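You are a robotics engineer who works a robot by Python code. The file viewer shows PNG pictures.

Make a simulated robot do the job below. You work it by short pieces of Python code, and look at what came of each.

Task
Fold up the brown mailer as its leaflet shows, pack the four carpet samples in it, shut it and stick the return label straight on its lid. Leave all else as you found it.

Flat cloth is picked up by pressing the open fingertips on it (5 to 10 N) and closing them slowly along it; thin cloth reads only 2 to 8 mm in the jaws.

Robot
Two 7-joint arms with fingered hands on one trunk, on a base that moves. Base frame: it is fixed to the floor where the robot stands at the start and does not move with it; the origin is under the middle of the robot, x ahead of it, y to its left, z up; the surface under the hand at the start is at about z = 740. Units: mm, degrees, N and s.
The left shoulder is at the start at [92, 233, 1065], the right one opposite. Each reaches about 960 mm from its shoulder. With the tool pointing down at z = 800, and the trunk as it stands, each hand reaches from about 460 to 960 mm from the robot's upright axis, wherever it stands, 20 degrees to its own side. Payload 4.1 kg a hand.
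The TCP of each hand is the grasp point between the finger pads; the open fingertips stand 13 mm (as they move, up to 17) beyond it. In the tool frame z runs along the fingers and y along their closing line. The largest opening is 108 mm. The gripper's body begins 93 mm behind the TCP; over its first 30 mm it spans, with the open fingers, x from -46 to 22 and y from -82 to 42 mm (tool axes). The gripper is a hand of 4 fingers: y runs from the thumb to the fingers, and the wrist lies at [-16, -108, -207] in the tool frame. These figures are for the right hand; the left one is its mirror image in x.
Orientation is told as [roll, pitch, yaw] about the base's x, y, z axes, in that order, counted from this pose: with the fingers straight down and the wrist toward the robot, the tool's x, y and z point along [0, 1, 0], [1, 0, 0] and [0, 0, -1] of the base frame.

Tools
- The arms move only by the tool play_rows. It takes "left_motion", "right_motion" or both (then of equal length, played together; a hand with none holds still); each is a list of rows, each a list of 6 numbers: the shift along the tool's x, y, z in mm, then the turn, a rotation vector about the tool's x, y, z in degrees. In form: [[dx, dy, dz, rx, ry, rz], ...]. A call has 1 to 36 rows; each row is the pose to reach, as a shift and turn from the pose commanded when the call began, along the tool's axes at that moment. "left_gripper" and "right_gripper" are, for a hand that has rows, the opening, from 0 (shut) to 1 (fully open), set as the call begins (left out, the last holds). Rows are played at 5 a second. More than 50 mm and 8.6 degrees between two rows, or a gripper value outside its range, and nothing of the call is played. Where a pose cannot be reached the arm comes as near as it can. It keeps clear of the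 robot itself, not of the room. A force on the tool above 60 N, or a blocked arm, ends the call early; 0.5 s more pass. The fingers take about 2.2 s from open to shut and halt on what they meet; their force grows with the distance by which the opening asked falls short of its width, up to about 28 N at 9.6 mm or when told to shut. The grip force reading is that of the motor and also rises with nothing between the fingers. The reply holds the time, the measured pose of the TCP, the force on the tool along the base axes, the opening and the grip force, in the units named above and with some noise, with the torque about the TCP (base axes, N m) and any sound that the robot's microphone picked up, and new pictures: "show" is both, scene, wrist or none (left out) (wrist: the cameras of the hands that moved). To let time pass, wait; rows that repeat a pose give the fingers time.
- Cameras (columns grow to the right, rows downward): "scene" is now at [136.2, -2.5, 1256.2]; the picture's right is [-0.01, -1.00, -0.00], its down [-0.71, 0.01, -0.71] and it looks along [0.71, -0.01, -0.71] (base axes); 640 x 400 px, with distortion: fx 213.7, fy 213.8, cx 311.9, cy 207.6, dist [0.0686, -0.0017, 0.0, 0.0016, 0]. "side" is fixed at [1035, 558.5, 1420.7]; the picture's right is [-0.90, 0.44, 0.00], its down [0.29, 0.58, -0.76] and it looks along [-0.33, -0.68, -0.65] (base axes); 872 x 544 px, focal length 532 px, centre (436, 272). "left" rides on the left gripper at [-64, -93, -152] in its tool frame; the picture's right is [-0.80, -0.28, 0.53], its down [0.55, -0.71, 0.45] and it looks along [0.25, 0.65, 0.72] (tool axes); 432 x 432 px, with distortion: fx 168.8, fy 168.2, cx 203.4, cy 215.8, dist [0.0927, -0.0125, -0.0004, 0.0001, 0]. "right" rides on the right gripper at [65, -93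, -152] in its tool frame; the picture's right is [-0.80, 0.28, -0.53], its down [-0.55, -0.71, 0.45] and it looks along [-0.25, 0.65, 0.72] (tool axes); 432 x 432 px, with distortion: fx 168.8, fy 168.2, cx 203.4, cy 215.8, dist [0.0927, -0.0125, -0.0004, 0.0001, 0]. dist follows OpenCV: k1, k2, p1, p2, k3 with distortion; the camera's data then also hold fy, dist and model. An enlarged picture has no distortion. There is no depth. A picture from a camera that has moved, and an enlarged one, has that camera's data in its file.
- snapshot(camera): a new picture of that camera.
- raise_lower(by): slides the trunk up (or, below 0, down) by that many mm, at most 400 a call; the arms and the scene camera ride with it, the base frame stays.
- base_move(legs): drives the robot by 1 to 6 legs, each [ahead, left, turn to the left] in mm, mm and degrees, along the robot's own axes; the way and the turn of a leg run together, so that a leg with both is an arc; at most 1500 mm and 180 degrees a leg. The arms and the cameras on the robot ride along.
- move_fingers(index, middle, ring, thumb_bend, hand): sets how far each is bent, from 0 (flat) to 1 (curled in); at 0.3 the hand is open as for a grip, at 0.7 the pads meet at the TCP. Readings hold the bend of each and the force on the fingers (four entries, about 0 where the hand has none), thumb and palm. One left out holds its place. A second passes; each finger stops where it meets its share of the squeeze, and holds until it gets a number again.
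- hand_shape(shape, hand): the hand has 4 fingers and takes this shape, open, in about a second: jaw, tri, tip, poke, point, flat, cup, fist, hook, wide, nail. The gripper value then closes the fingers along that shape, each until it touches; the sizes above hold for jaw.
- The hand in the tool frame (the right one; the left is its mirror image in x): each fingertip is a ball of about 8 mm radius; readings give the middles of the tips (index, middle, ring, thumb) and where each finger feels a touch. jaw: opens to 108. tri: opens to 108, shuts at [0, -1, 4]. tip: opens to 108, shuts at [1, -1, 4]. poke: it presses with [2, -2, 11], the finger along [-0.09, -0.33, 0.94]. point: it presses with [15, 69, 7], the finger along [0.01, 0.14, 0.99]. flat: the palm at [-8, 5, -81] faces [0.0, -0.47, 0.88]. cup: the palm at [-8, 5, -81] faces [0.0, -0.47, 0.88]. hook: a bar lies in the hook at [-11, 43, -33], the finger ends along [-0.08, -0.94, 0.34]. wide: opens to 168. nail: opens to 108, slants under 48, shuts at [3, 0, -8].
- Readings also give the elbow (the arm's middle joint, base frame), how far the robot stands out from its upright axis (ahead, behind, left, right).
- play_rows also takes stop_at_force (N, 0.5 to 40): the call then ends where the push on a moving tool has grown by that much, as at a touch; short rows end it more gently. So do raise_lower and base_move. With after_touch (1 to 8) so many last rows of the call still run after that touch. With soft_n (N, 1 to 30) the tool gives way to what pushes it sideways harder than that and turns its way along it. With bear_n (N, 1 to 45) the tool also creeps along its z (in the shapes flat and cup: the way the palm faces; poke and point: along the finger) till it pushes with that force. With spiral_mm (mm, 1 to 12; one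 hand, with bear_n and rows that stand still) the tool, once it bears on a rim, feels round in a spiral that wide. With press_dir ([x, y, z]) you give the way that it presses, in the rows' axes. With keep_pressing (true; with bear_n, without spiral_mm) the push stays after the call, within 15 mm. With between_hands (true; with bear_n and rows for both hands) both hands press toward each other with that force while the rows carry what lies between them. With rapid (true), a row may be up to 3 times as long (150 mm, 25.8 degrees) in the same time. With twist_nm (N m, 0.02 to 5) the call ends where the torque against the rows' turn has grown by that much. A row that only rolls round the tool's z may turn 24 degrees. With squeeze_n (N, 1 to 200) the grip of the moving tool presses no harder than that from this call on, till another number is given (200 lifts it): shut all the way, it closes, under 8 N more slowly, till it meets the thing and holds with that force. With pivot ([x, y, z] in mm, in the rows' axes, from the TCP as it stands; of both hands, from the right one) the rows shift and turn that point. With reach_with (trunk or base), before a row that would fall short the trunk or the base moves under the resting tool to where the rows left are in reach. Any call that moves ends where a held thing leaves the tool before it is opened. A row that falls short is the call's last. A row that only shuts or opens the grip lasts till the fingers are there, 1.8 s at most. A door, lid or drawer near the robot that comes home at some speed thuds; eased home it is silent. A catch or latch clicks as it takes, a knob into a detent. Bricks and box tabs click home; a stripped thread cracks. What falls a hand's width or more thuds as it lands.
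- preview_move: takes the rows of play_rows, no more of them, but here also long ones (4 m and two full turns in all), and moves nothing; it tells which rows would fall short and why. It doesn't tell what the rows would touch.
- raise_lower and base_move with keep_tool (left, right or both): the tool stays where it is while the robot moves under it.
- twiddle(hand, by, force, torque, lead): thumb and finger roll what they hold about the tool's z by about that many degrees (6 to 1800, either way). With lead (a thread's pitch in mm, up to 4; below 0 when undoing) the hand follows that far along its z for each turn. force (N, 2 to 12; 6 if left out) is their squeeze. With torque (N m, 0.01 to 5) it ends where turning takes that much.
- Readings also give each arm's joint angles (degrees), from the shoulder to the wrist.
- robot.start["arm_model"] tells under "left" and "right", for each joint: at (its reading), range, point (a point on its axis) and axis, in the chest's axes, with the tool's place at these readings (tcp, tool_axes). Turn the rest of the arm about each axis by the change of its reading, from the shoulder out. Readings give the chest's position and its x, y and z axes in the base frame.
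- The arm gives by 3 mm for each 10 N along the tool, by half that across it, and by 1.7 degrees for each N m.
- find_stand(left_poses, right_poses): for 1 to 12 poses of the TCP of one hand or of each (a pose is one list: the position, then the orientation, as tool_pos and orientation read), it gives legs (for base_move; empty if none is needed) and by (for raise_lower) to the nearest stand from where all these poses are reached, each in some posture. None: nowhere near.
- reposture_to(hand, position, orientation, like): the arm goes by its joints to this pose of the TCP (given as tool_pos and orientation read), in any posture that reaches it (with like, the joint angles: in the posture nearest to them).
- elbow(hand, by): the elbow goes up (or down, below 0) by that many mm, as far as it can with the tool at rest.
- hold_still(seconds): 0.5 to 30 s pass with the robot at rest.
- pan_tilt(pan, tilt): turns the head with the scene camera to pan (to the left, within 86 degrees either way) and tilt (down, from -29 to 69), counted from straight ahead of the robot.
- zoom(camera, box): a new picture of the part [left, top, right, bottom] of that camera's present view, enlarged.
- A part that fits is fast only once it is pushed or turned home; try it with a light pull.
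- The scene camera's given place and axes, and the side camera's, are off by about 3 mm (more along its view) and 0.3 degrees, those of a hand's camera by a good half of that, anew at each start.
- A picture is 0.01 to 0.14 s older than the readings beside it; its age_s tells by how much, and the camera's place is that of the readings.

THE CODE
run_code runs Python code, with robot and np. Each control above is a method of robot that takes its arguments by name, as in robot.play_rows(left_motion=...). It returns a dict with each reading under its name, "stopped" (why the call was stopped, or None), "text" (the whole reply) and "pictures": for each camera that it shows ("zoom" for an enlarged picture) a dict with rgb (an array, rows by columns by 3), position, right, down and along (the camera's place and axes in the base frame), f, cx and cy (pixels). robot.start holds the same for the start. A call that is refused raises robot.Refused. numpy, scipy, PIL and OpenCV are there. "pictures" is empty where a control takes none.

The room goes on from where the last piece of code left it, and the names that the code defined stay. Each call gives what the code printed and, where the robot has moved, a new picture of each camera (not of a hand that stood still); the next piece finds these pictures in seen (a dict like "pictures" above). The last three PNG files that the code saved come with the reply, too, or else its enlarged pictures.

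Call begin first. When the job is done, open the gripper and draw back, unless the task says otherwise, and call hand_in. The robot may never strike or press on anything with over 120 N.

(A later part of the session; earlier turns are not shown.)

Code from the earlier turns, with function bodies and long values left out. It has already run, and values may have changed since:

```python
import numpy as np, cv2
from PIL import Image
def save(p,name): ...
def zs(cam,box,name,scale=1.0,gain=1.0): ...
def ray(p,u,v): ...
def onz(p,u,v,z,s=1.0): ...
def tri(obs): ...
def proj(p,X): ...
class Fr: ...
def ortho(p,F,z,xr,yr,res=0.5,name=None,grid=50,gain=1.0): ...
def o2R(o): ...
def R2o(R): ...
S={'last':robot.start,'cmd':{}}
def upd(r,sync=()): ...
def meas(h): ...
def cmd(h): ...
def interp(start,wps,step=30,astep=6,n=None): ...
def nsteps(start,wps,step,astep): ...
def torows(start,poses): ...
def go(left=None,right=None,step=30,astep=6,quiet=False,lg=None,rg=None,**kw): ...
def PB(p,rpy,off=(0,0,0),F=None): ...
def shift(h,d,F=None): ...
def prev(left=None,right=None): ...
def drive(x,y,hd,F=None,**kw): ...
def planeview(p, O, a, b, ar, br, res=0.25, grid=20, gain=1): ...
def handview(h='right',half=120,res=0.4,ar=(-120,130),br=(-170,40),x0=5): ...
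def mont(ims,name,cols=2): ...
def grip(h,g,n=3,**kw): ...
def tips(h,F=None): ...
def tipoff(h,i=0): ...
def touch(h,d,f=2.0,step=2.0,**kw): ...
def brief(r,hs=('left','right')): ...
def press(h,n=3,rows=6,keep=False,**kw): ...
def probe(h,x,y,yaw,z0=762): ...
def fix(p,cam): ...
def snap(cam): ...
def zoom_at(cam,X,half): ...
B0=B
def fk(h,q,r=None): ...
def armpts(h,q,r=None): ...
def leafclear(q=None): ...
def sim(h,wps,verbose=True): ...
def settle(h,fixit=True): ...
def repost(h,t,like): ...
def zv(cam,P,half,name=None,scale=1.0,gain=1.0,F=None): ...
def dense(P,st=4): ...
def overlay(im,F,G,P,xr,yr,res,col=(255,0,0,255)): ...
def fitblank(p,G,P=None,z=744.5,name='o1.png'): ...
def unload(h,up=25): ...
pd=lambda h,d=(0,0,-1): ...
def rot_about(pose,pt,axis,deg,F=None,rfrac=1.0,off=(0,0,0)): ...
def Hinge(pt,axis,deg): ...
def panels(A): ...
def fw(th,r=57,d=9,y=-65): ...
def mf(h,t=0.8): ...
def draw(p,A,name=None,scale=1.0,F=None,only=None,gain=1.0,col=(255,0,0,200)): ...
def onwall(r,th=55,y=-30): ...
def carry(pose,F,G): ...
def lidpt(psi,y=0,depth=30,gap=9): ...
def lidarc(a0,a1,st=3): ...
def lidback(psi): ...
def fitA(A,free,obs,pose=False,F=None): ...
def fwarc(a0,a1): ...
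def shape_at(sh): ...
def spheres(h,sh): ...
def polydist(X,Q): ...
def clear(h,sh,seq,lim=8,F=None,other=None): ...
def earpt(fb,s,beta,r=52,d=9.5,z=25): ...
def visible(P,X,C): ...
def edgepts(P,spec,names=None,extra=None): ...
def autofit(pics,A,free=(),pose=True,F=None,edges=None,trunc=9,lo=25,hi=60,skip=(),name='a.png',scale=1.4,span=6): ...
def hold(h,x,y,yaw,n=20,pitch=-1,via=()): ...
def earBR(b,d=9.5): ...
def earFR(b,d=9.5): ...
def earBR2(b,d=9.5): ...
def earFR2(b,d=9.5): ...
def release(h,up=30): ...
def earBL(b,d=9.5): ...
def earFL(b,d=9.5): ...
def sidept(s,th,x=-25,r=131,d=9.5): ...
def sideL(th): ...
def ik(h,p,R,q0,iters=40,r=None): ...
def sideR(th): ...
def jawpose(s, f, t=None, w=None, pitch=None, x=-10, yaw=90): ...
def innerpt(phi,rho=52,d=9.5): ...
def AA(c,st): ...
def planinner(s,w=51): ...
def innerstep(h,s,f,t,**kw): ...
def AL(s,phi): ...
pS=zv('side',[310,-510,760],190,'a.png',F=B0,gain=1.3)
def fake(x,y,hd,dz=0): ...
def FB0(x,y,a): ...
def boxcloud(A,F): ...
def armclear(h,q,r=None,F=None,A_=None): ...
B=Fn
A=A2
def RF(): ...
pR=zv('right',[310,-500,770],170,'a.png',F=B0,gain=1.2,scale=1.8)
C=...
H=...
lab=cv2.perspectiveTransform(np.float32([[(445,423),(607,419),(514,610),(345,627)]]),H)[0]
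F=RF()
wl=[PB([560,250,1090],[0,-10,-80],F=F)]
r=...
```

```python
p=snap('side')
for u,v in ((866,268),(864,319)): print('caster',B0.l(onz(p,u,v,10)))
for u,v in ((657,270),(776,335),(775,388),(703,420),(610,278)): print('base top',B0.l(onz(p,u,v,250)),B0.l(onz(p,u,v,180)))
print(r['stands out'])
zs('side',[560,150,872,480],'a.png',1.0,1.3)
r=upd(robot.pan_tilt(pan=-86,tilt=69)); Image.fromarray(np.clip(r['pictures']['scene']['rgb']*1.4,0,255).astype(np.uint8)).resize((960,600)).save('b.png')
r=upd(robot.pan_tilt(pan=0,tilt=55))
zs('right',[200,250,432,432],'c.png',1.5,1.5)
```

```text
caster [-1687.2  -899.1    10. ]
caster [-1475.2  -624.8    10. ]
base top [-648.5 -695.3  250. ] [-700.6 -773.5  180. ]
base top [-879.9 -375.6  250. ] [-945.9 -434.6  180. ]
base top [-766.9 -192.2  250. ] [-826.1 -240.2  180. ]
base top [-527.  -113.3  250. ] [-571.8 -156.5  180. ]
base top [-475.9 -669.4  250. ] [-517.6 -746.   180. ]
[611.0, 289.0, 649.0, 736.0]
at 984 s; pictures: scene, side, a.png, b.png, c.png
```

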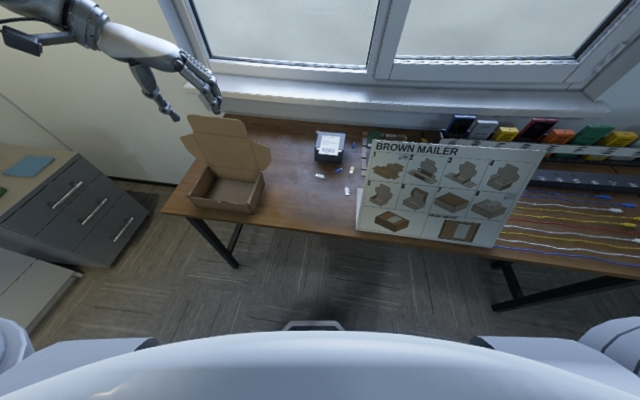

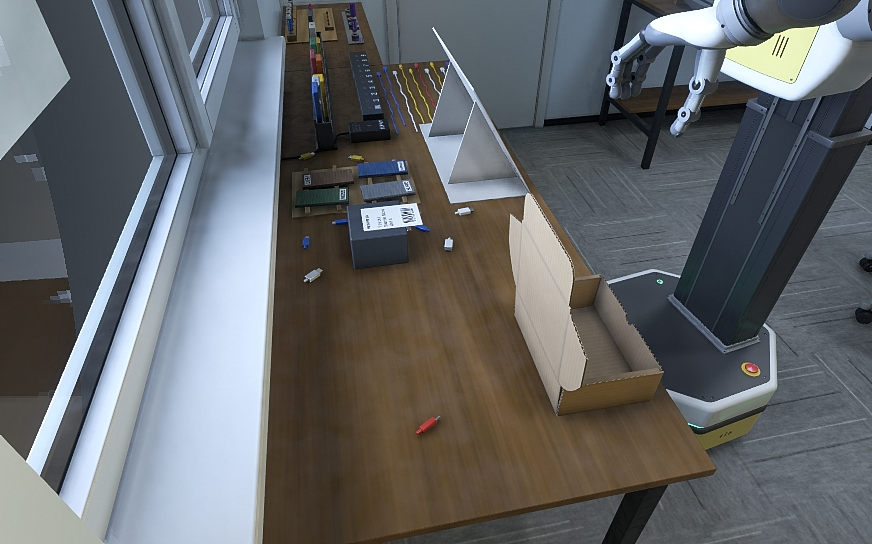

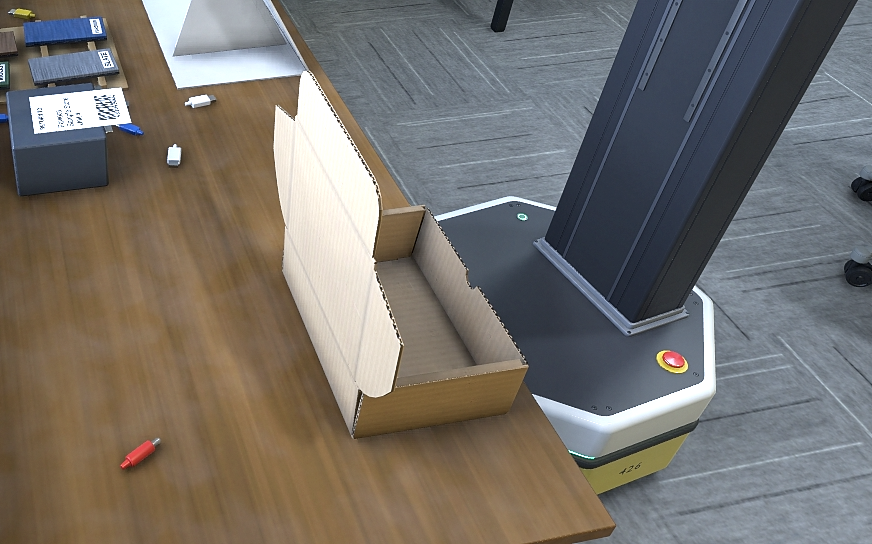

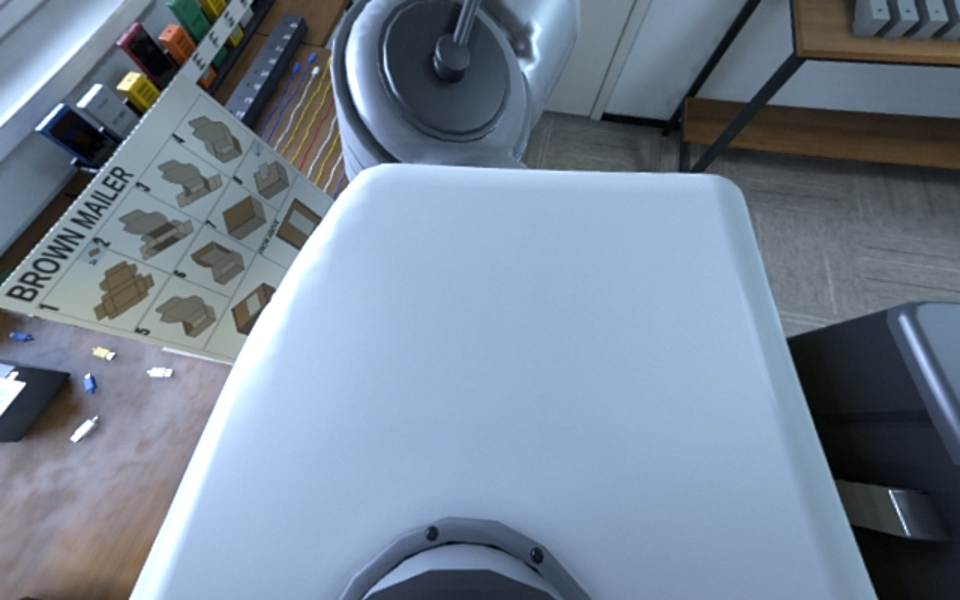

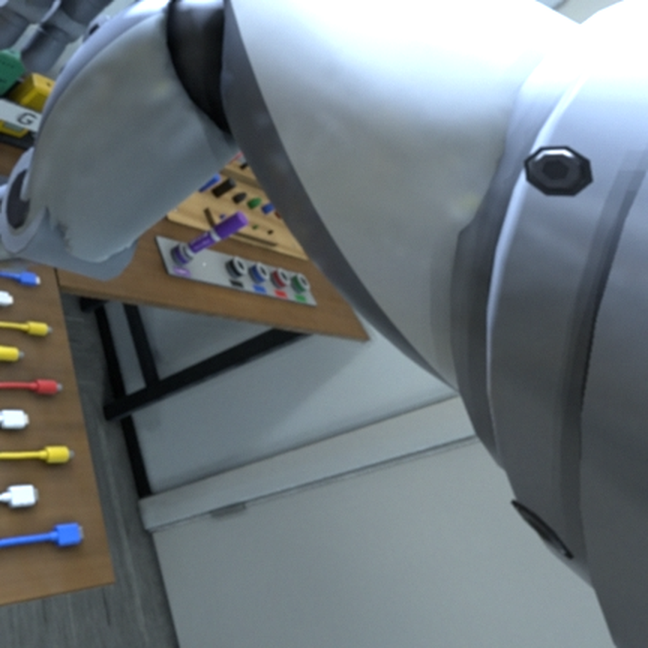

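```python
def where():
    x,y,h=S['last']['robot x, y, heading']; return np.round(B0.l([x,y,0])[:2],1),round(h-B0.a,1)
r=upd(robot.base_move(legs=[[80,0,0]]),('left','right')); print(r['stopped'],where())
if not r['stopped']:
    r=upd(robot.base_move(legs=[[0,-60,0]]),('left','right')); print(r['stopped'],where())
```

```text
None (array([-523.8, -395.7]), 15.1)
stopped in leg 1: the robot was blocked (the scanner: something stands in the base's way); the commanded pose is now the measured one (array([-516.6, -419.2]), 15.4)
at 988 s; pictures: scene, right, left, side
```

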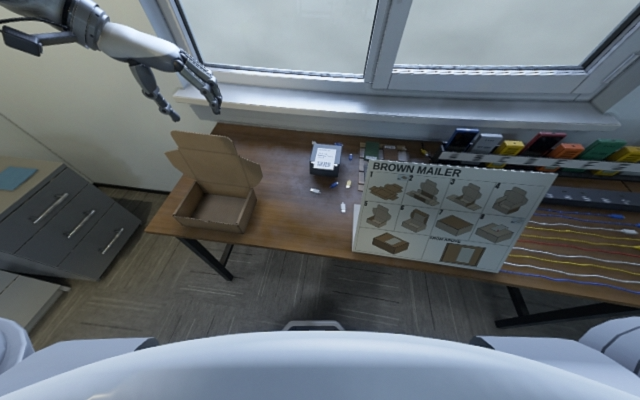

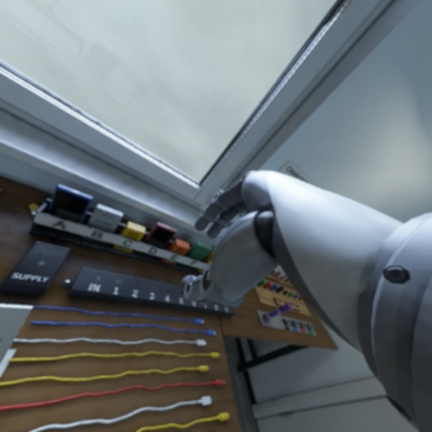

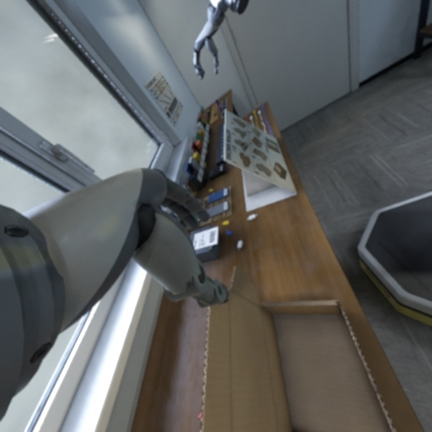

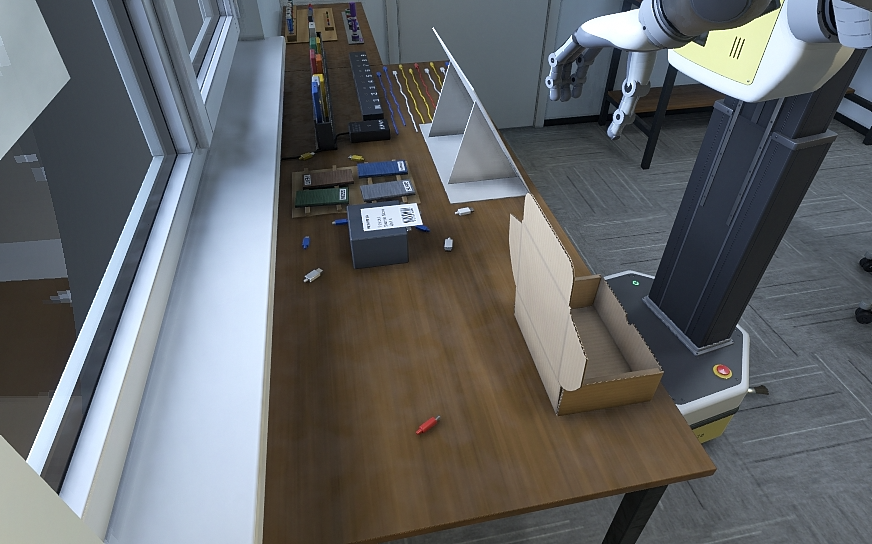

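```python
p=zs('side',[715,360,800,420],'a.png',1.0,1.5)
print(B0.l(onz(snap('side'),760,390,10)))
zs('left',[330,150,432,350],'b.png',1.5,1.5)
zs('scene',[220,260,420,345],'c.png',1.5,1.8)
```

```text
[-917.  -353.4   10. ]
at 988 s; pictures: a.png, b.png, c.png
```

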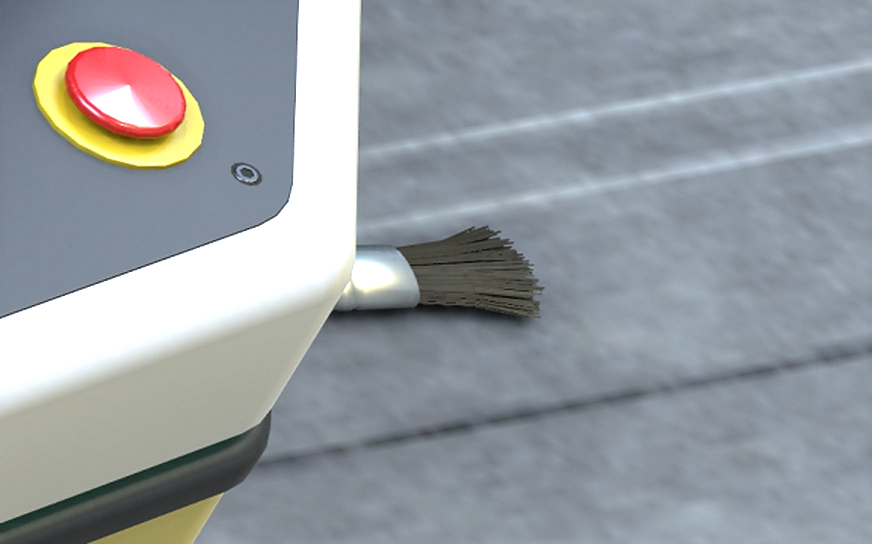

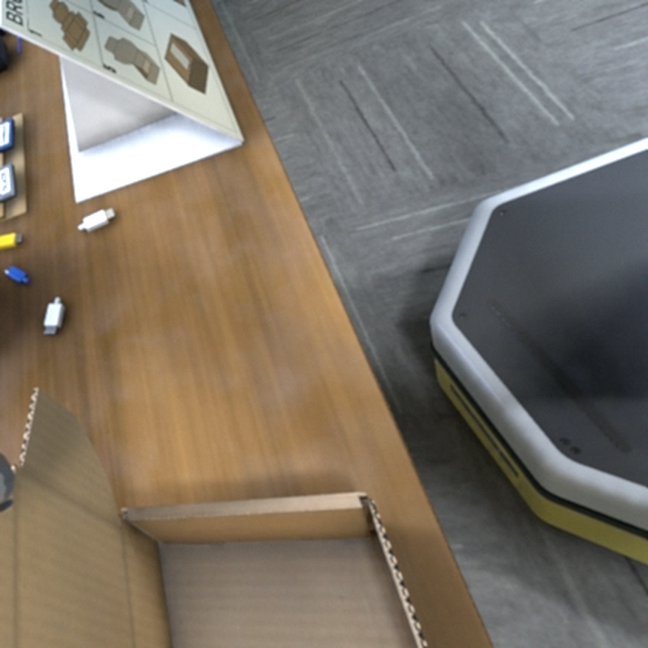

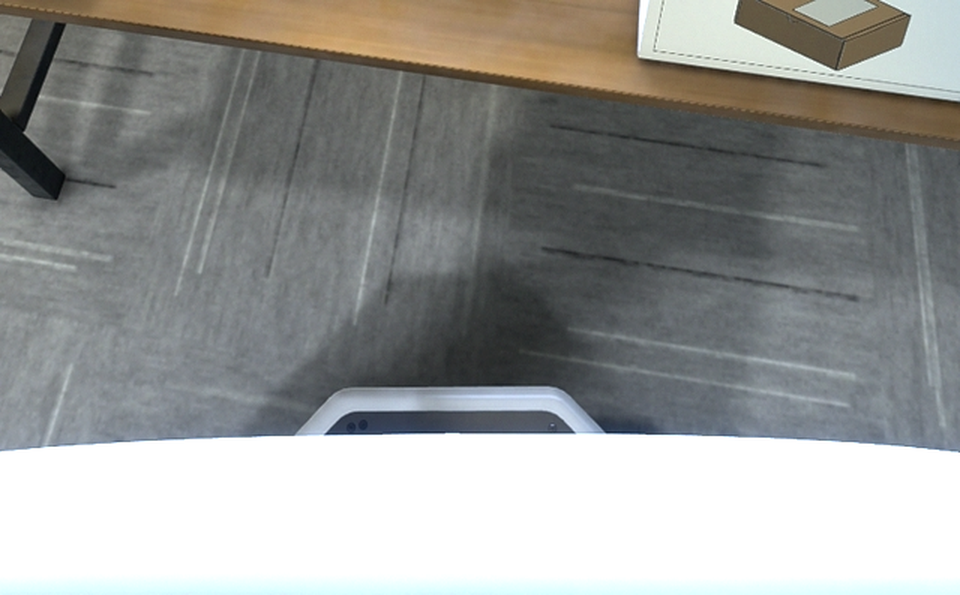

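```python
p0=robot.start['pictures']['side']
im=Image.fromarray(p0['rgb']).crop((640,280,872,520)).resize((928,960),Image.LANCZOS); im.save('a.png')
print(B0.l([0,0,0]))
p=snap('side')
for u,v in ((748,390),(768,390)): print(B0.l(onz(p,u,v,10)))
```

```text
[-544.2 -287.2    0. ]
[-878.3 -356.9   10. ]
[-942.7 -351.1   10. ]
at 988 s; pictures: a.png
```

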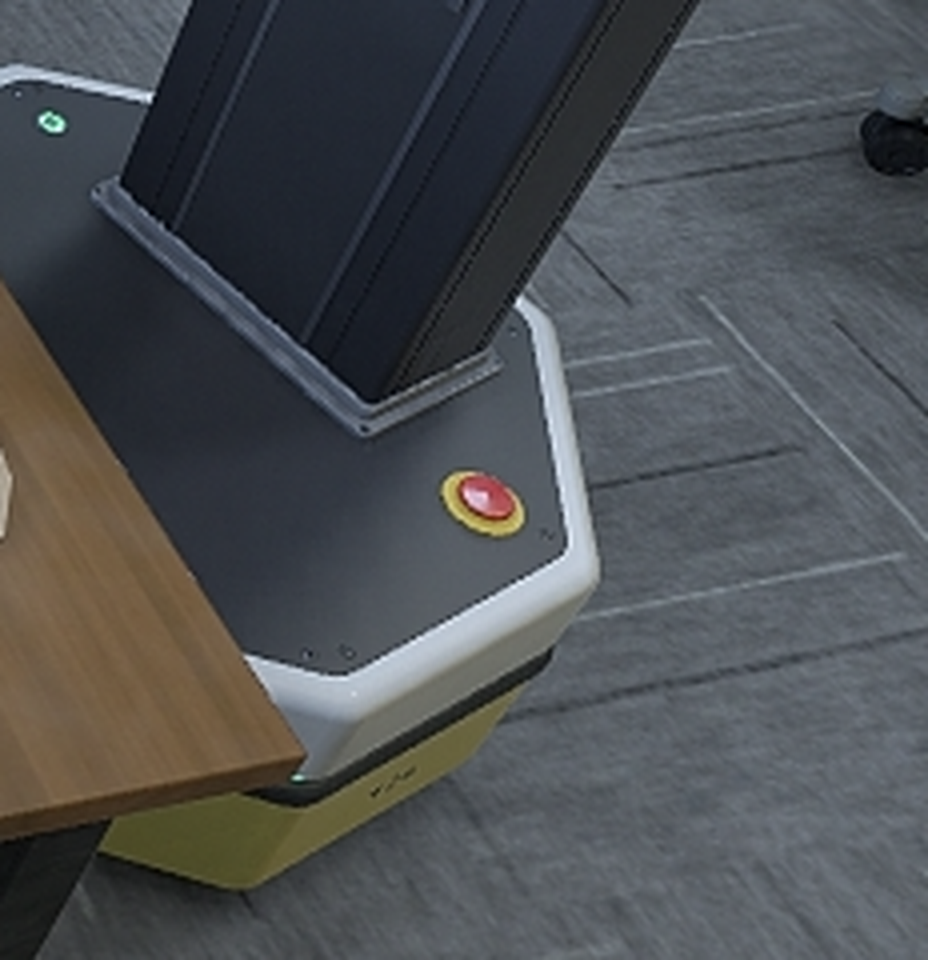

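```python
r=upd(robot.base_move(legs=[[95,0,0]]),('left','right')); print(r['stopped'],where())
zs('side',[660,330,820,450],'a.png',1.0,1.5)
```

```text
None (array([-424.9, -394.8]), 15.1)
at 990 s; pictures: scene, right, left, side, a.png
```

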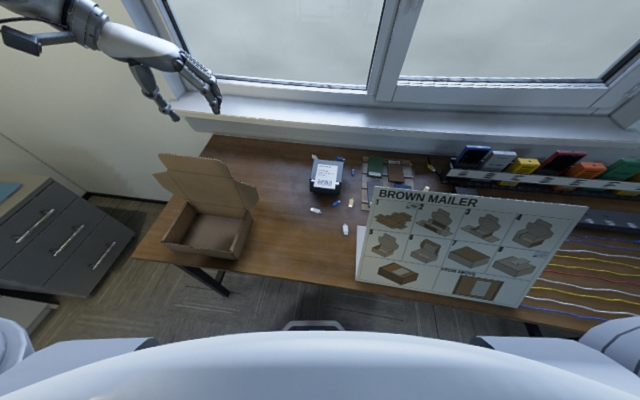

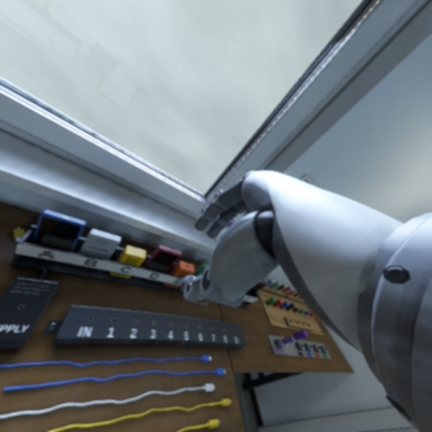

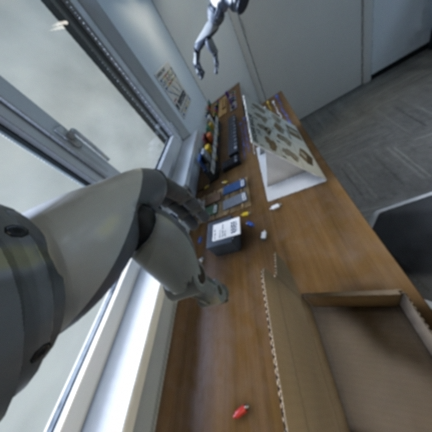

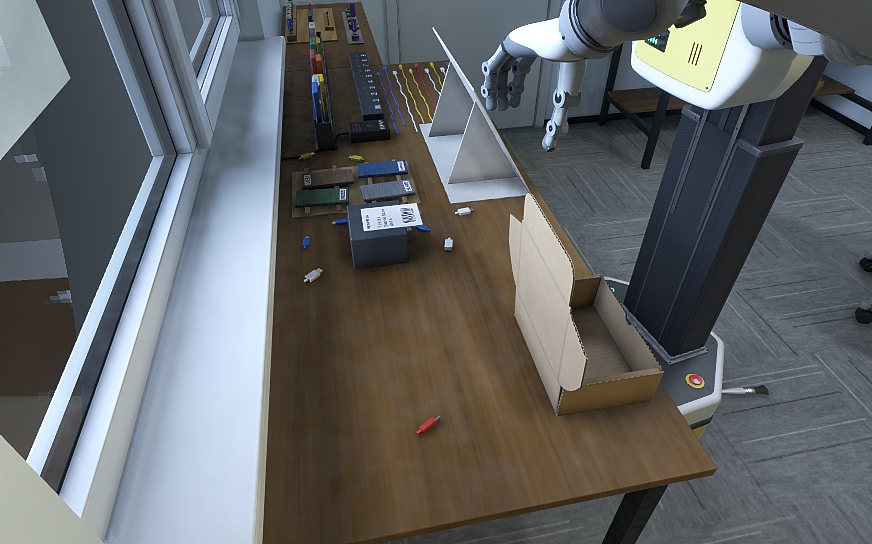

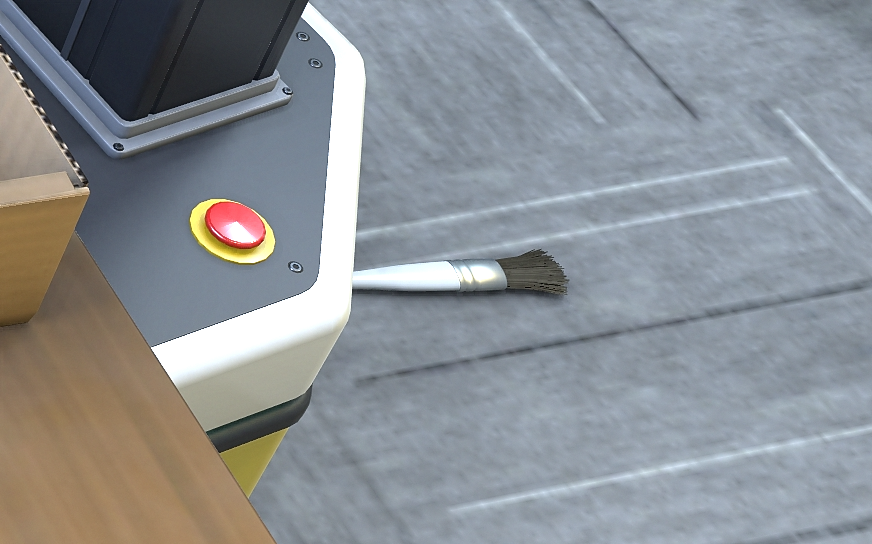

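```python
r=drive(-392,-500,-3,F=B0); brief(r)
zs('side',[660,330,820,450],'a.png',1.0,1.5)
```

```text
robot [-420.1 -425.     0. ] 15.2 stopped in leg 1: the robot was blocked (the scanner: something stands in the base's way); the commanded pose is now the measured one
left B [ 111.9  -92.5 1131.6] rpyB [ -0.1 -10.3 -70.5] F [-0.3 -0.8 -0.2] w 77.6 ff [0.0, 0.0, 0.0, 0.0, 0.0, 0.0] q [ 63  82 -40 113 127 -64 -35]
right B [  187.5 -1022.8  1137.2] rpyB [  0.3 -19.9 -15.3] F [-0.  -0.7  0.6] w 55.0 ff [0.1, 0.0, 0.0, 0.0, 0.1, 0.0] q [ 109  131 -117  122   51  -40   57]
  >> ["stopped in leg 1: the robot was blocked (the scanner: something stands in the base's way); the commanded pose is now the measured one"]
at 993 s; pictures: scene, right, left, side, a.png
```

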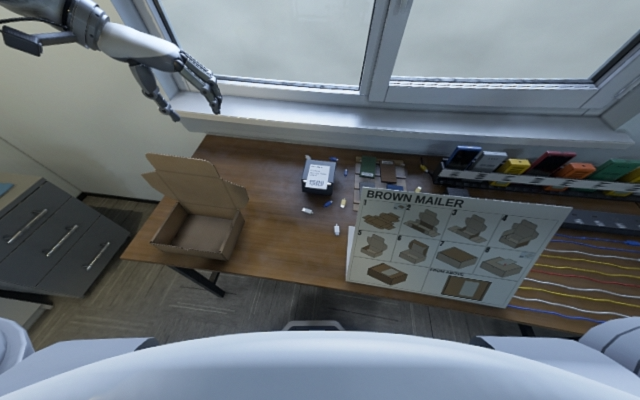

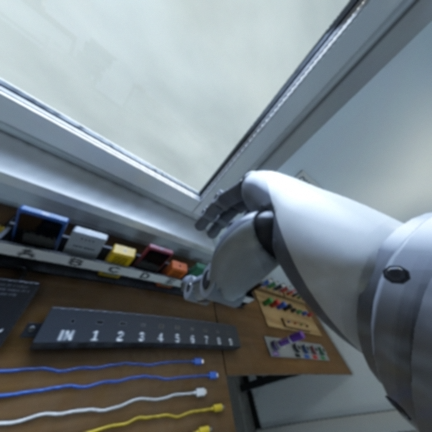

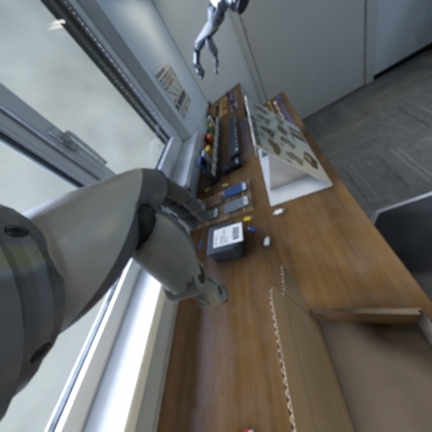

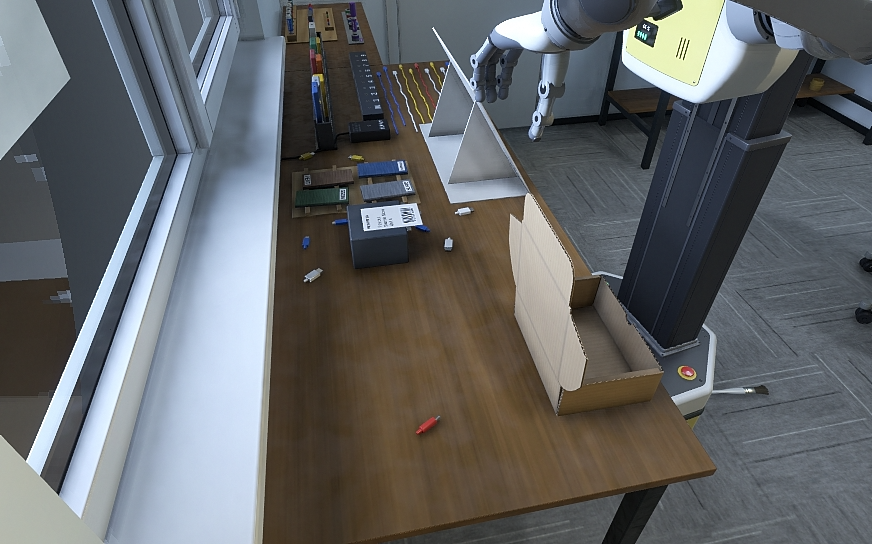

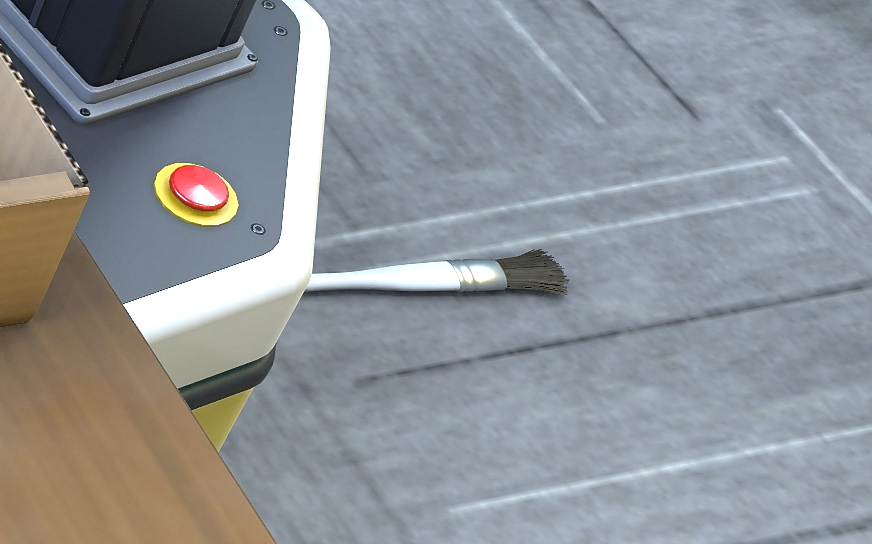

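```python
r=upd(robot.base_move(legs=[[0,0,-22]]),('left','right')); print(r['stopped'],where())
if not r['stopped']:
    r=drive(-395,-480,-6.8,F=B0)
brief(r)
zs('side',[660,330,820,450],'a.png',1.0,1.5)
```

```text
None (array([-420.6, -425.1]), -7.5)
robot [-390.9 -477.6    0. ] -6.899999999999999 None
left B [ 222.6 -366.4 1131.8] rpyB [ -0.2 -10.3 -92.3] F [-0.  -0.3  0.1] w 77.6 ff [0.0, 0.1, 0.1, 0.0, 0.1, 0.0] q [ 63  82 -40 113 127 -64 -35]
right B [  -56.1 -1257.   1137. ] rpyB [  0.2 -19.8 -37.3] F [ 0.4 -0.8 -0.1] w 55.0 ff [0.1, 0.0, 0.0, 0.1, 0.1, 0.0] q [ 109  131 -117  122   51  -40   57]
at 997 s; pictures: scene, right, left, side, a.png
```

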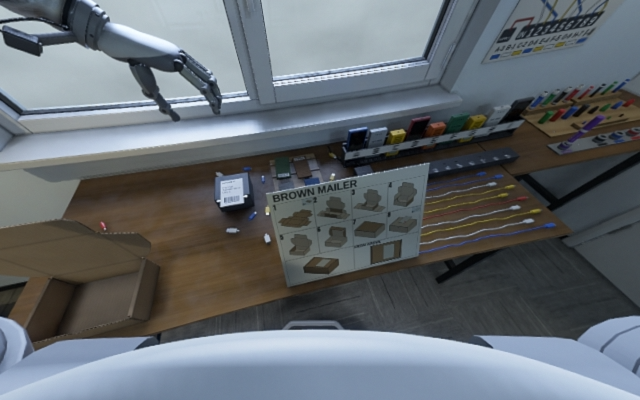

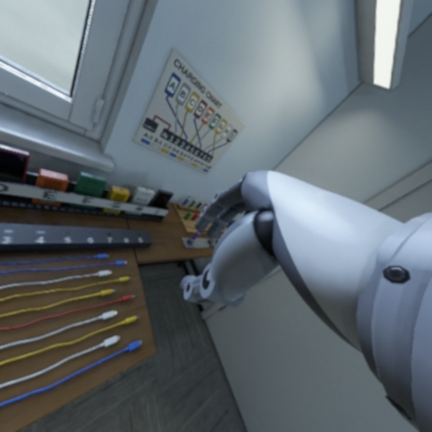

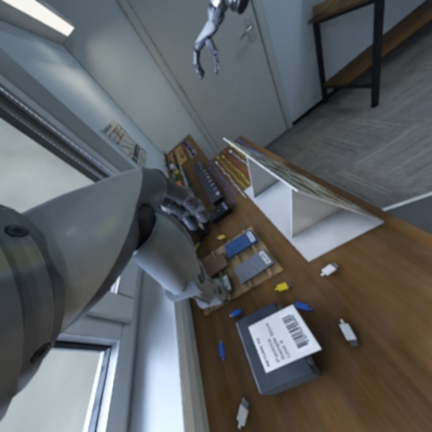

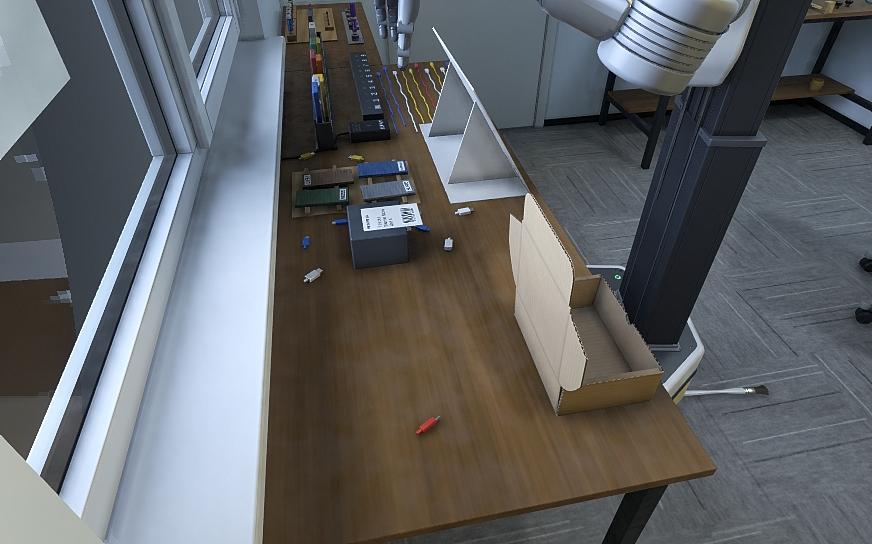

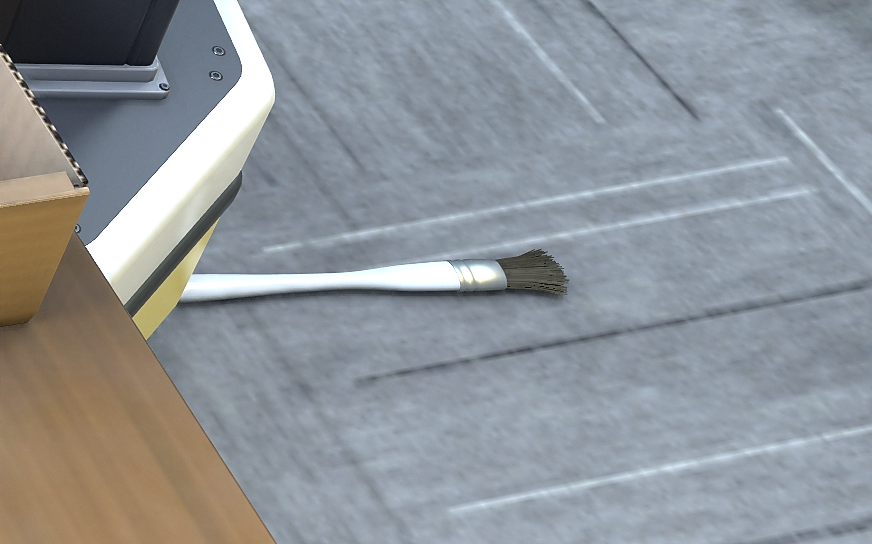

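```python
def simL(wps,F=None,A_=None,h='left'):
    wps=[wps] if isinstance(wps,tuple) else wps
    q=np.array(S['last'][h+'_joint angles']); me=0; mc={}
    for p,R in interp(cmd(h),wps,50,12):
        q,e,a=ik(h,p,R,q); me=max(me,e)
        for k,v in armclear(h,q,F=F,A_=A_).items(): mc[k]=tuple(np.minimum(mc.get(k,v),v).tolist())
    print('simL q',np.round(q).astype(int),'err',round(me,1),mc); return me
w=[PB([235,-455,870],[0,0,-81],F=B0)]
simL(w); print(prev(left=w)[:200])
go(left=w); print(armclear('left',S['last']['left_joint angles']))
pL1=zv('left',[290,-500,761],150,'a.png',F=B0,scale=2.2,gain=1.3)
pSc=zv('scene',[330,-480,761],150,'b.png',F=B0,scale=1.5,gain=1.3)
```

```text
simL q [ 60  51 -67 106  81 -49 -12] err 0.0 {'leaf': (172, 111), 'box': (114, 294), 'disp': (221, 209)}
every row is in reach
left fingertips at the last pose, as now bent (base frame): [[650.0, -476.0, 865.0], [668.0, -480.0, 864.0], [686.0, -484.0, 869.0], [682.0, -390.0, 866.0]]
left B [ 249.  -530.4  869. ] rpyB [  0.2   0.  -86.4] F [ 0.  -0.1  0.9] w 77.6 ff [0.1, 0.0, 0.0, 0.1, 0.0, 0.0] q [ 59  51 -66 107  81 -50 -12]
{'leaf': (172, 111), 'box': (110, 312), 'disp': (222, 210)}
at 1000 s; pictures: scene, left, side, a.png, b.png
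```

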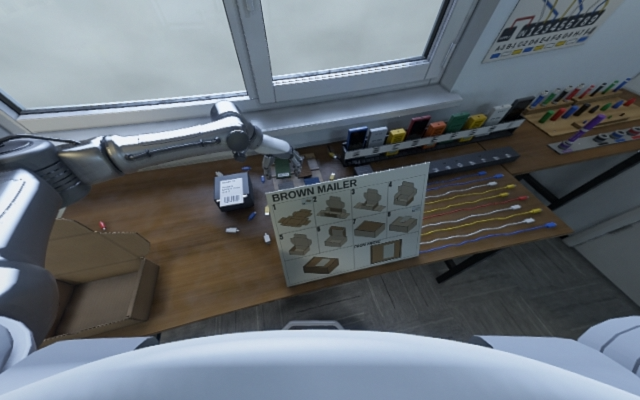

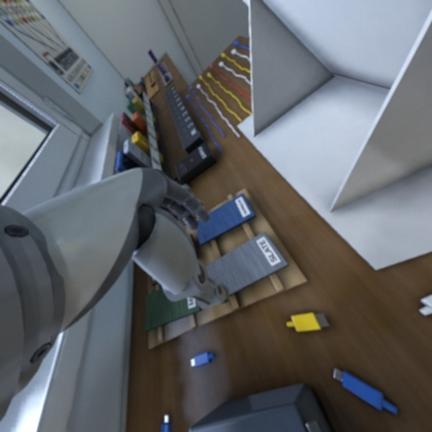

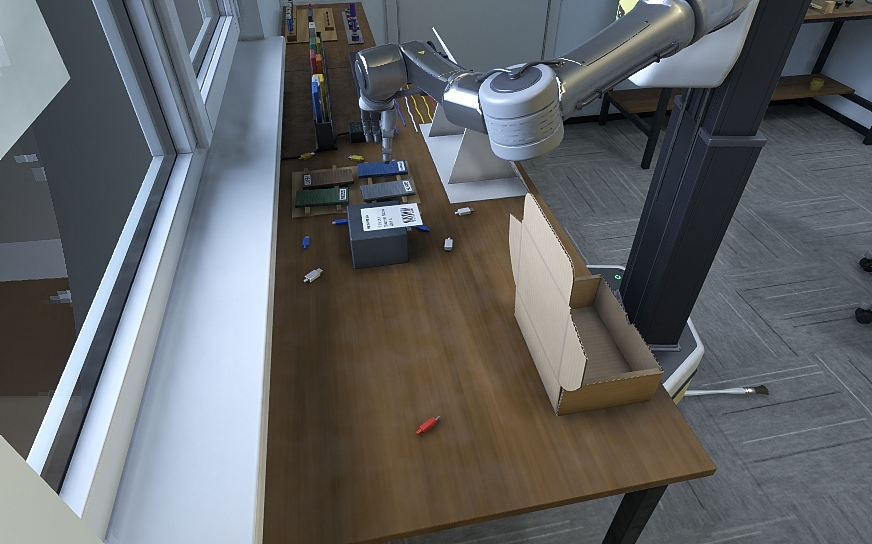

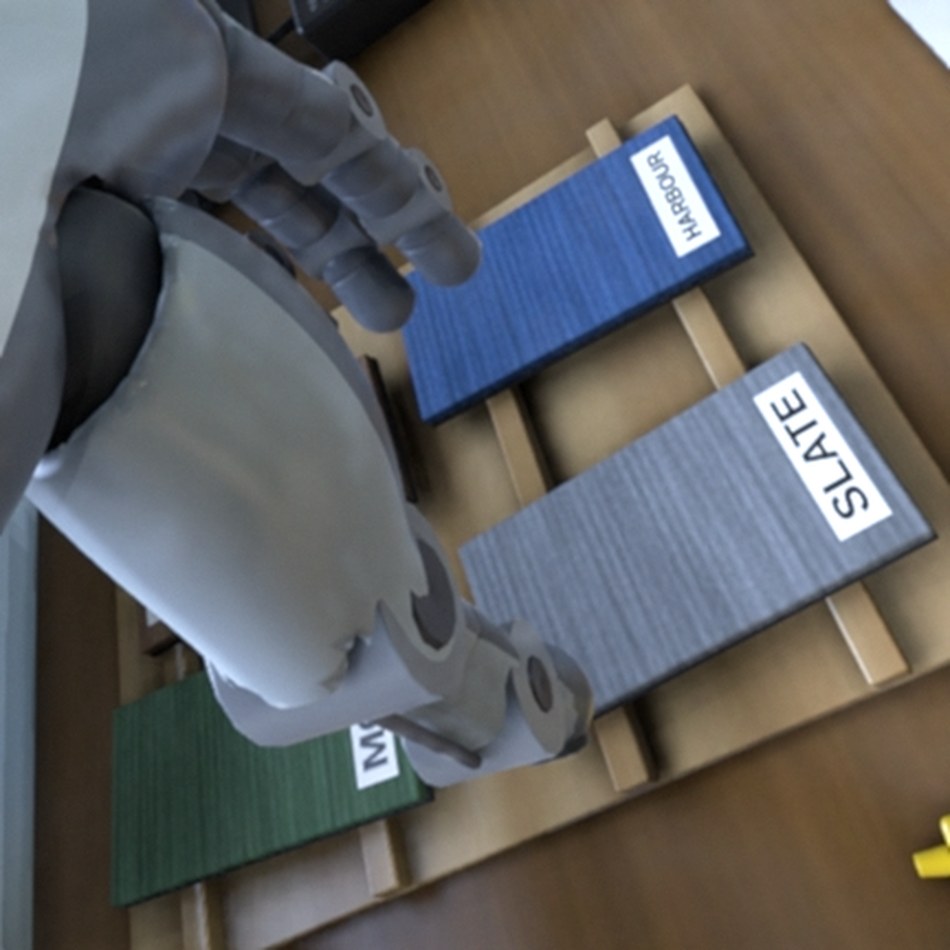

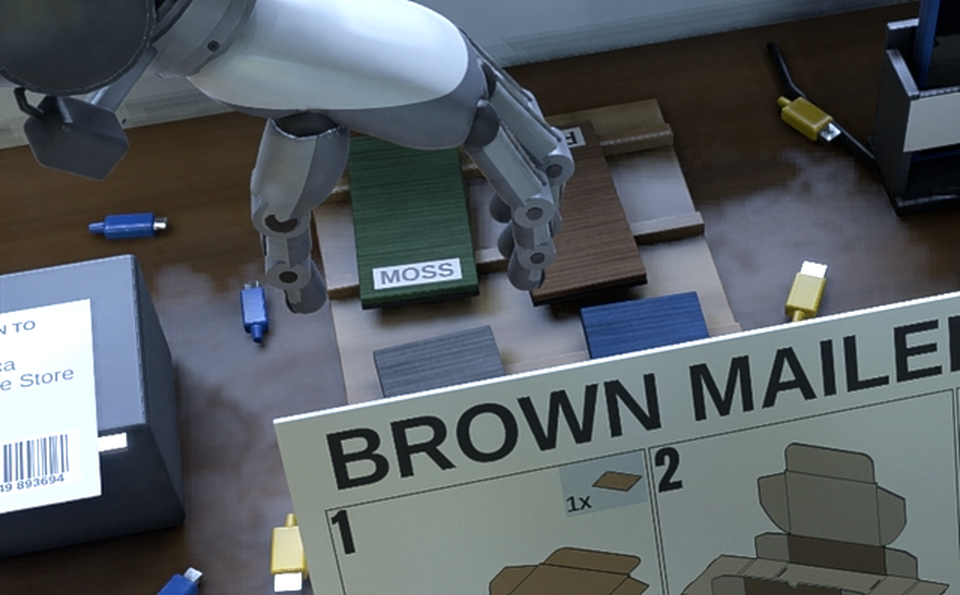

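```python
for k,obs in {'slate NR':[(pL1,802,343,2.2),(pS,617,271,1)],'slate NR2':[(pL1,802,343,2.2),(pR,174,689,1.8)],'slate NL':[(pL1,931,531,2.2),(pR,38,589,1.8)],'slate FR':[(pL1,458,548,2.2),(pS,447,292,1)],'slate FR2':[(pL1,458,548,2.2),(pSc,490,326,1.5)],
  'harb NR':[(pL1,674,116,2.2),(pS,599,204,1)],'harb FL':[(pL1,421,415,2.2),(pR,409,468,1.8)],'moss FR':[(pL1,114,711,2.2),(pS,230,309,1)]}.items():
    X,e=tri(obs); print(k,B0.l(X),e)
for z in (762,):
    for k,uv in {'slate NR':(802,343),'slate NL':(931,531),'slate FR':(458,548),'harb NR':(674,116),'harb NL':(745,245),'harb FL':(421,415),'moss FL':(111,893),'moss FR':(114,711),'moss NL':(430,790),'slat top near':(900,668),'slat2':(650,778)}.items(): print(k,B0.l(onz(pL1,*uv,z,2.2)))
    for k,uv in {'moss NL':(361,295),'moss NR':(477,286),'peat NL':(530,293),'peat NR':(645,273),'peat FR':(591,120),'harb FL':(581,308),'harb FR':(696,292),'slate FL':(374,351),'slate FR':(490,326)}.items(): print('sc',k,B0.l(onz(pSc,*uv,z+3,1.5)))
```

```text
slate NR [ 183.8 -503.8  758.4] [0.8, 0.8]
slate NR2 [ 182.3 -500.1  760.1] [3.3, 3.3]
slate NL [ 173.5 -444.   757.6] [2.7, 2.7]
slate FR [ 301.4 -485.2  758.7] [0.2, 0.2]
slate FR2 [ 298.1 -482.7  769.8] [3.1, 3.1]
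harb NR [ 192.  -595.4  761.5] [0.5, 0.5]
harb FL [ 297.5 -524.2  770.4] [2.5, 2.5]
moss FR [ 448.2 -476.   758.4] [0.6, 0.6]
slate NR [ 184.2 -502.2  762. ]
slate NL [ 174.5 -445.3  762. ]
slate FR [ 299.5 -483.7  762. ]
harb NR [ 192.5 -595.2  762. ]
harb NL [ 187.8 -538.2  762. ]
harb FL [ 304.9 -531.2  762. ]
moss FL [ 441.4 -420.2  762. ]
moss FR [ 443.4 -474.2  762. ]
moss NL [ 320.4 -422.6  762. ]
slat top near [ 193.  -419.4  762. ]
slat2 [ 257.7 -411.5  762. ]
sc moss NL [ 334.6 -421.1  765. ]
sc moss NR [ 333.7 -479.5  765. ]
sc peat NL [ 325.7 -505.7  765. ]
sc peat NR [ 332.3 -564.9  765. ]
sc peat FR [ 449.  -549.2  765. ]
sc harb FL [ 312.5 -530.2  765. ]
sc harb FR [ 316.2 -588.8  765. ]
sc slate FL [ 296.5 -426.5  765. ]
sc slate FR [ 306.  -484.2  765. ]
at 1000 s; pictures: none, as the robot has not moved
```

```python
SM={'slate':FB0(237.7,-465.3,8.7),'harb':FB0(248.5,-563,3.2),'moss':FB0(385,-449,2.0),'peat':FB0(381,-527,8.3)}
def pickpose(k,z,dx=-6,dy=0): return PB([dx,dy,z],[0,0,-90],F=SM[k])
route=[PB([190,-380,890],[0,0,-80],F=B0),PB([60,-250,900],[0,0,-75],F=B0),PB([-55,-170,900],[0,0,-85]),PB([-30,0,890],[0,0,-90]),PB([-5,0,850],[0,0,-90]),PB([-5,0,760],[0,0,-90])]
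w=[pickpose('slate',800),pickpose('slate',760),pickpose('slate',860)]
simL(w)
for i in range(1,7): simL(w+route[:i])
print(prev(left=w+route)[:400])
clear('left',('jaw',0.66),[(p,A) for p in interp(route[0],route[1:],20,10)],lim=20)
```

```text
simL q [ 59  49 -67 105  80 -49 -11] err 0.0 {'leaf': (147, 104), 'box': (76, 309), 'disp': (124, 113)}
simL q [ 55  64 -64 119  83 -48 -11] err 0.0 {'leaf': (147, 104), 'box': (76, 243), 'disp': (124, 113)}
simL q [ 30  91 -51 141  81 -37 -11] err 0.0 {'leaf': (147, 104), 'box': (76, 160), 'disp': (124, 113)}
simL q [-49  75  32 141 108 -60 -55] err 21.2 {'leaf': (147, 104), 'box': (76, 140), 'disp': (124, 113)}
simL q [-53  72  41 119 118 -77 -82] err 21.2 {'leaf': (147, 104), 'box': (76, 140), 'disp': (124, 113)}
simL q [-46  74  30 114 116 -73 -84] err 21.2 {'leaf': (147, 104), 'box': (76, 140), 'disp': (124, 113)}
simL q [-36  71  13 107 110 -68 -90] err 21.2 {'leaf': (147, 104), 'box': (75, 102), 'disp': (124, 113)}
left hand would fall short: row 6 (row 6: joint 4 at its end (1 is at the shoulder); short by 144.0 mm and 3.0 degrees; another posture of the arm reaches the last pose; with reach_with the robot looks for a place from which the rows are in reach)
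left fingertips at the last pose, as now bent (base frame): [[545.0, 103.0, 754.0], [563.0, 98.0, 753.0], [580.0, 93.0, 758.0], [582.0, 187.0, 755.0]]
  clear: base/i2:17@37, base/i3:3@37, base/m2:16@37, base/m3:3@37, base/r3:7@37, base/t3:4@37, table/i3:7@37, table/m3:7@37, table/r3:11@37, table/t3:9@37
at 1000 s; pictures: scene, side
```

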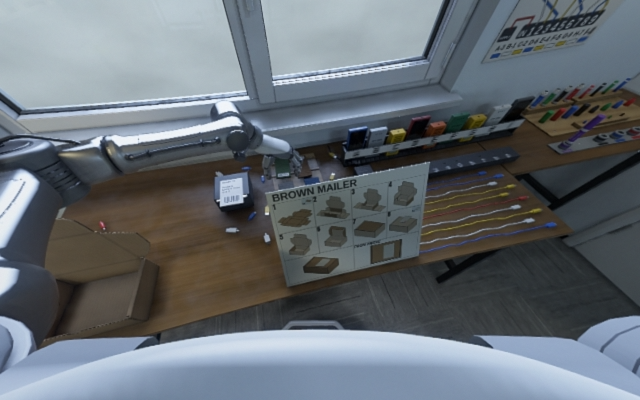

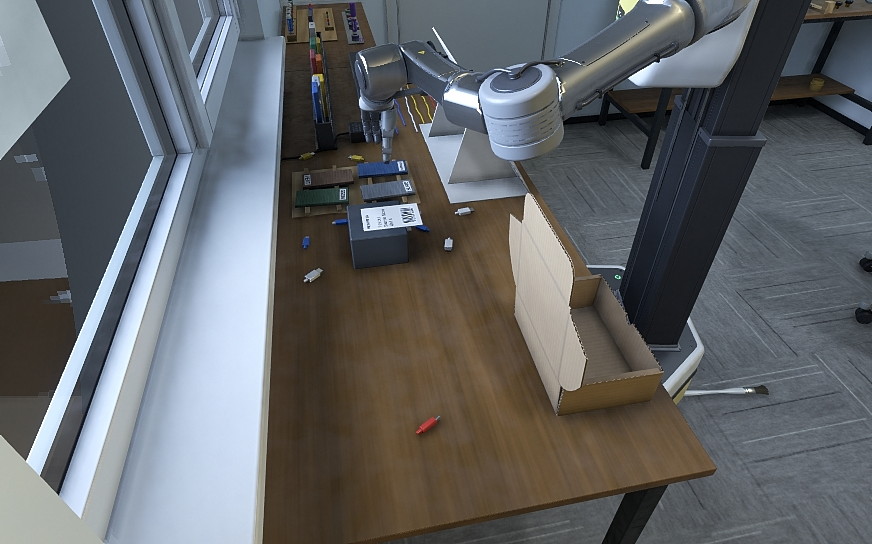

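```python
def simF(start,wps,q,r_,h='left',F=None,A_=None):
    me=0; mc={}; j4=0
    for p,R in interp(start,wps,50,12):
        q,e,a=ik(h,p,R,q,r=r_); me=max(me,e); j4=max(j4,q[3])
        for k,v in armclear(h,q,r_,F=F,A_=A_).items(): mc[k]=tuple(np.minimum(mc.get(k,v),v).tolist())
    print('simF q',np.round(q).astype(int),'err',round(me,1),'j4max',round(j4),mc); return q
P_=FB0(-391,-478,-7); cpose=PB([200,-400,900],[0,0,-82],F=B0)
qc,_,_=ik('left',*cpose,np.array(S['last']['left_joint angles']))
for st in ((-520,-462,-7),(-520,-400,0),(-520,-340,5),(-540,-330,12)):
    Q_=FB0(*st); c2=carry(cpose,P_,Q_); print(st,B0.l(c2[0]),B.l(c2[0]))
    simF(c2,[PB([-50,-170,900],[0,0,-85]),PB([-30,0,890],[0,0,-90]),PB([-5,0,850],[0,0,-90]),PB([-5,0,760],[0,0,-90])],qc,fake(*st))
```

```text
(-520, -462, -7) [  71. -384.  900.] [  91.5 -443.   900. ]
simF q [  27   92  -65   91  143  -50 -105] err 0.2 j4max 135 {'leaf': (157, 180), 'box': (69, 102), 'disp': (270, 307)}
(-520, -400, 0) [  57.1 -250.6  900. ] [  90.6 -308.8  900. ]
simF q [ 32  84 -61 101 124 -48 -84] err 0.4 j4max 138 {'leaf': (282, 301), 'box': (71, 102), 'disp': (293, 336)}
(-520, -340, 5) [  41.9 -140.8  900. ] [  86.2 -198.1  900. ]
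simF q [ 38  76 -64 107 111 -47 -69] err 0.2 j4max 138 {'leaf': (367, 383), 'box': (61, 102), 'disp': (334, 376)}
(-540, -330, 12) [ -6.6 -63.8 900. ] [  45.5 -116.8  900. ]
simF q [ 45  63 -64 100 107 -54 -67] err 0.0 j4max 130 {'leaf': (400, 437), 'box': (59, 102), 'disp': (379, 420)}
at 1000 s; pictures: none, as the robot has not moved
```

```python
go(left=[pickpose('slate',790)],lg=0.68,step=15,quiet=True); settle('left')
go(left=[pickpose('slate',770)],step=10,quiet=True); settle('left')
zv('left',[0,0,758],80,'a.png',F=SM['slate'],scale=1.8,gain=1.2)
r=go(left=[pickpose('slate',756)],step=2,stop_at_force=2.0)
print(tips('left',SM['slate']), r['left_touch'])
zv('side',[0,0,760],80,'b.png',F=SM['slate'],gain=1.3)
```

```text
left B [ 242.8 -537.3  758.5] rpyB [ -0.1   0.  -86.8] F [0.4 0.8 0.4] w 73.5 ff [0.0, 0.5, 0.0, 0.0, 0.0, 0.1] q [ 52  44 -70  97  75 -43 -17]
  >> ["stopped in row 7 (left hand): the force on the tool changed by as much as was asked; the commanded pose now lies on the row's line, as far along as the tool got"]
[[-16.1 -40.1 755. ]
 [  2.4 -40.6 755.4]
 [ 21.6 -41.2 758.1]
 [ -1.3  46.5 755. ]] [None, [14.4, 44.3, 13.2], None, None]
at 1008 s; pictures: scene, left, side, a.png, b.png
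```

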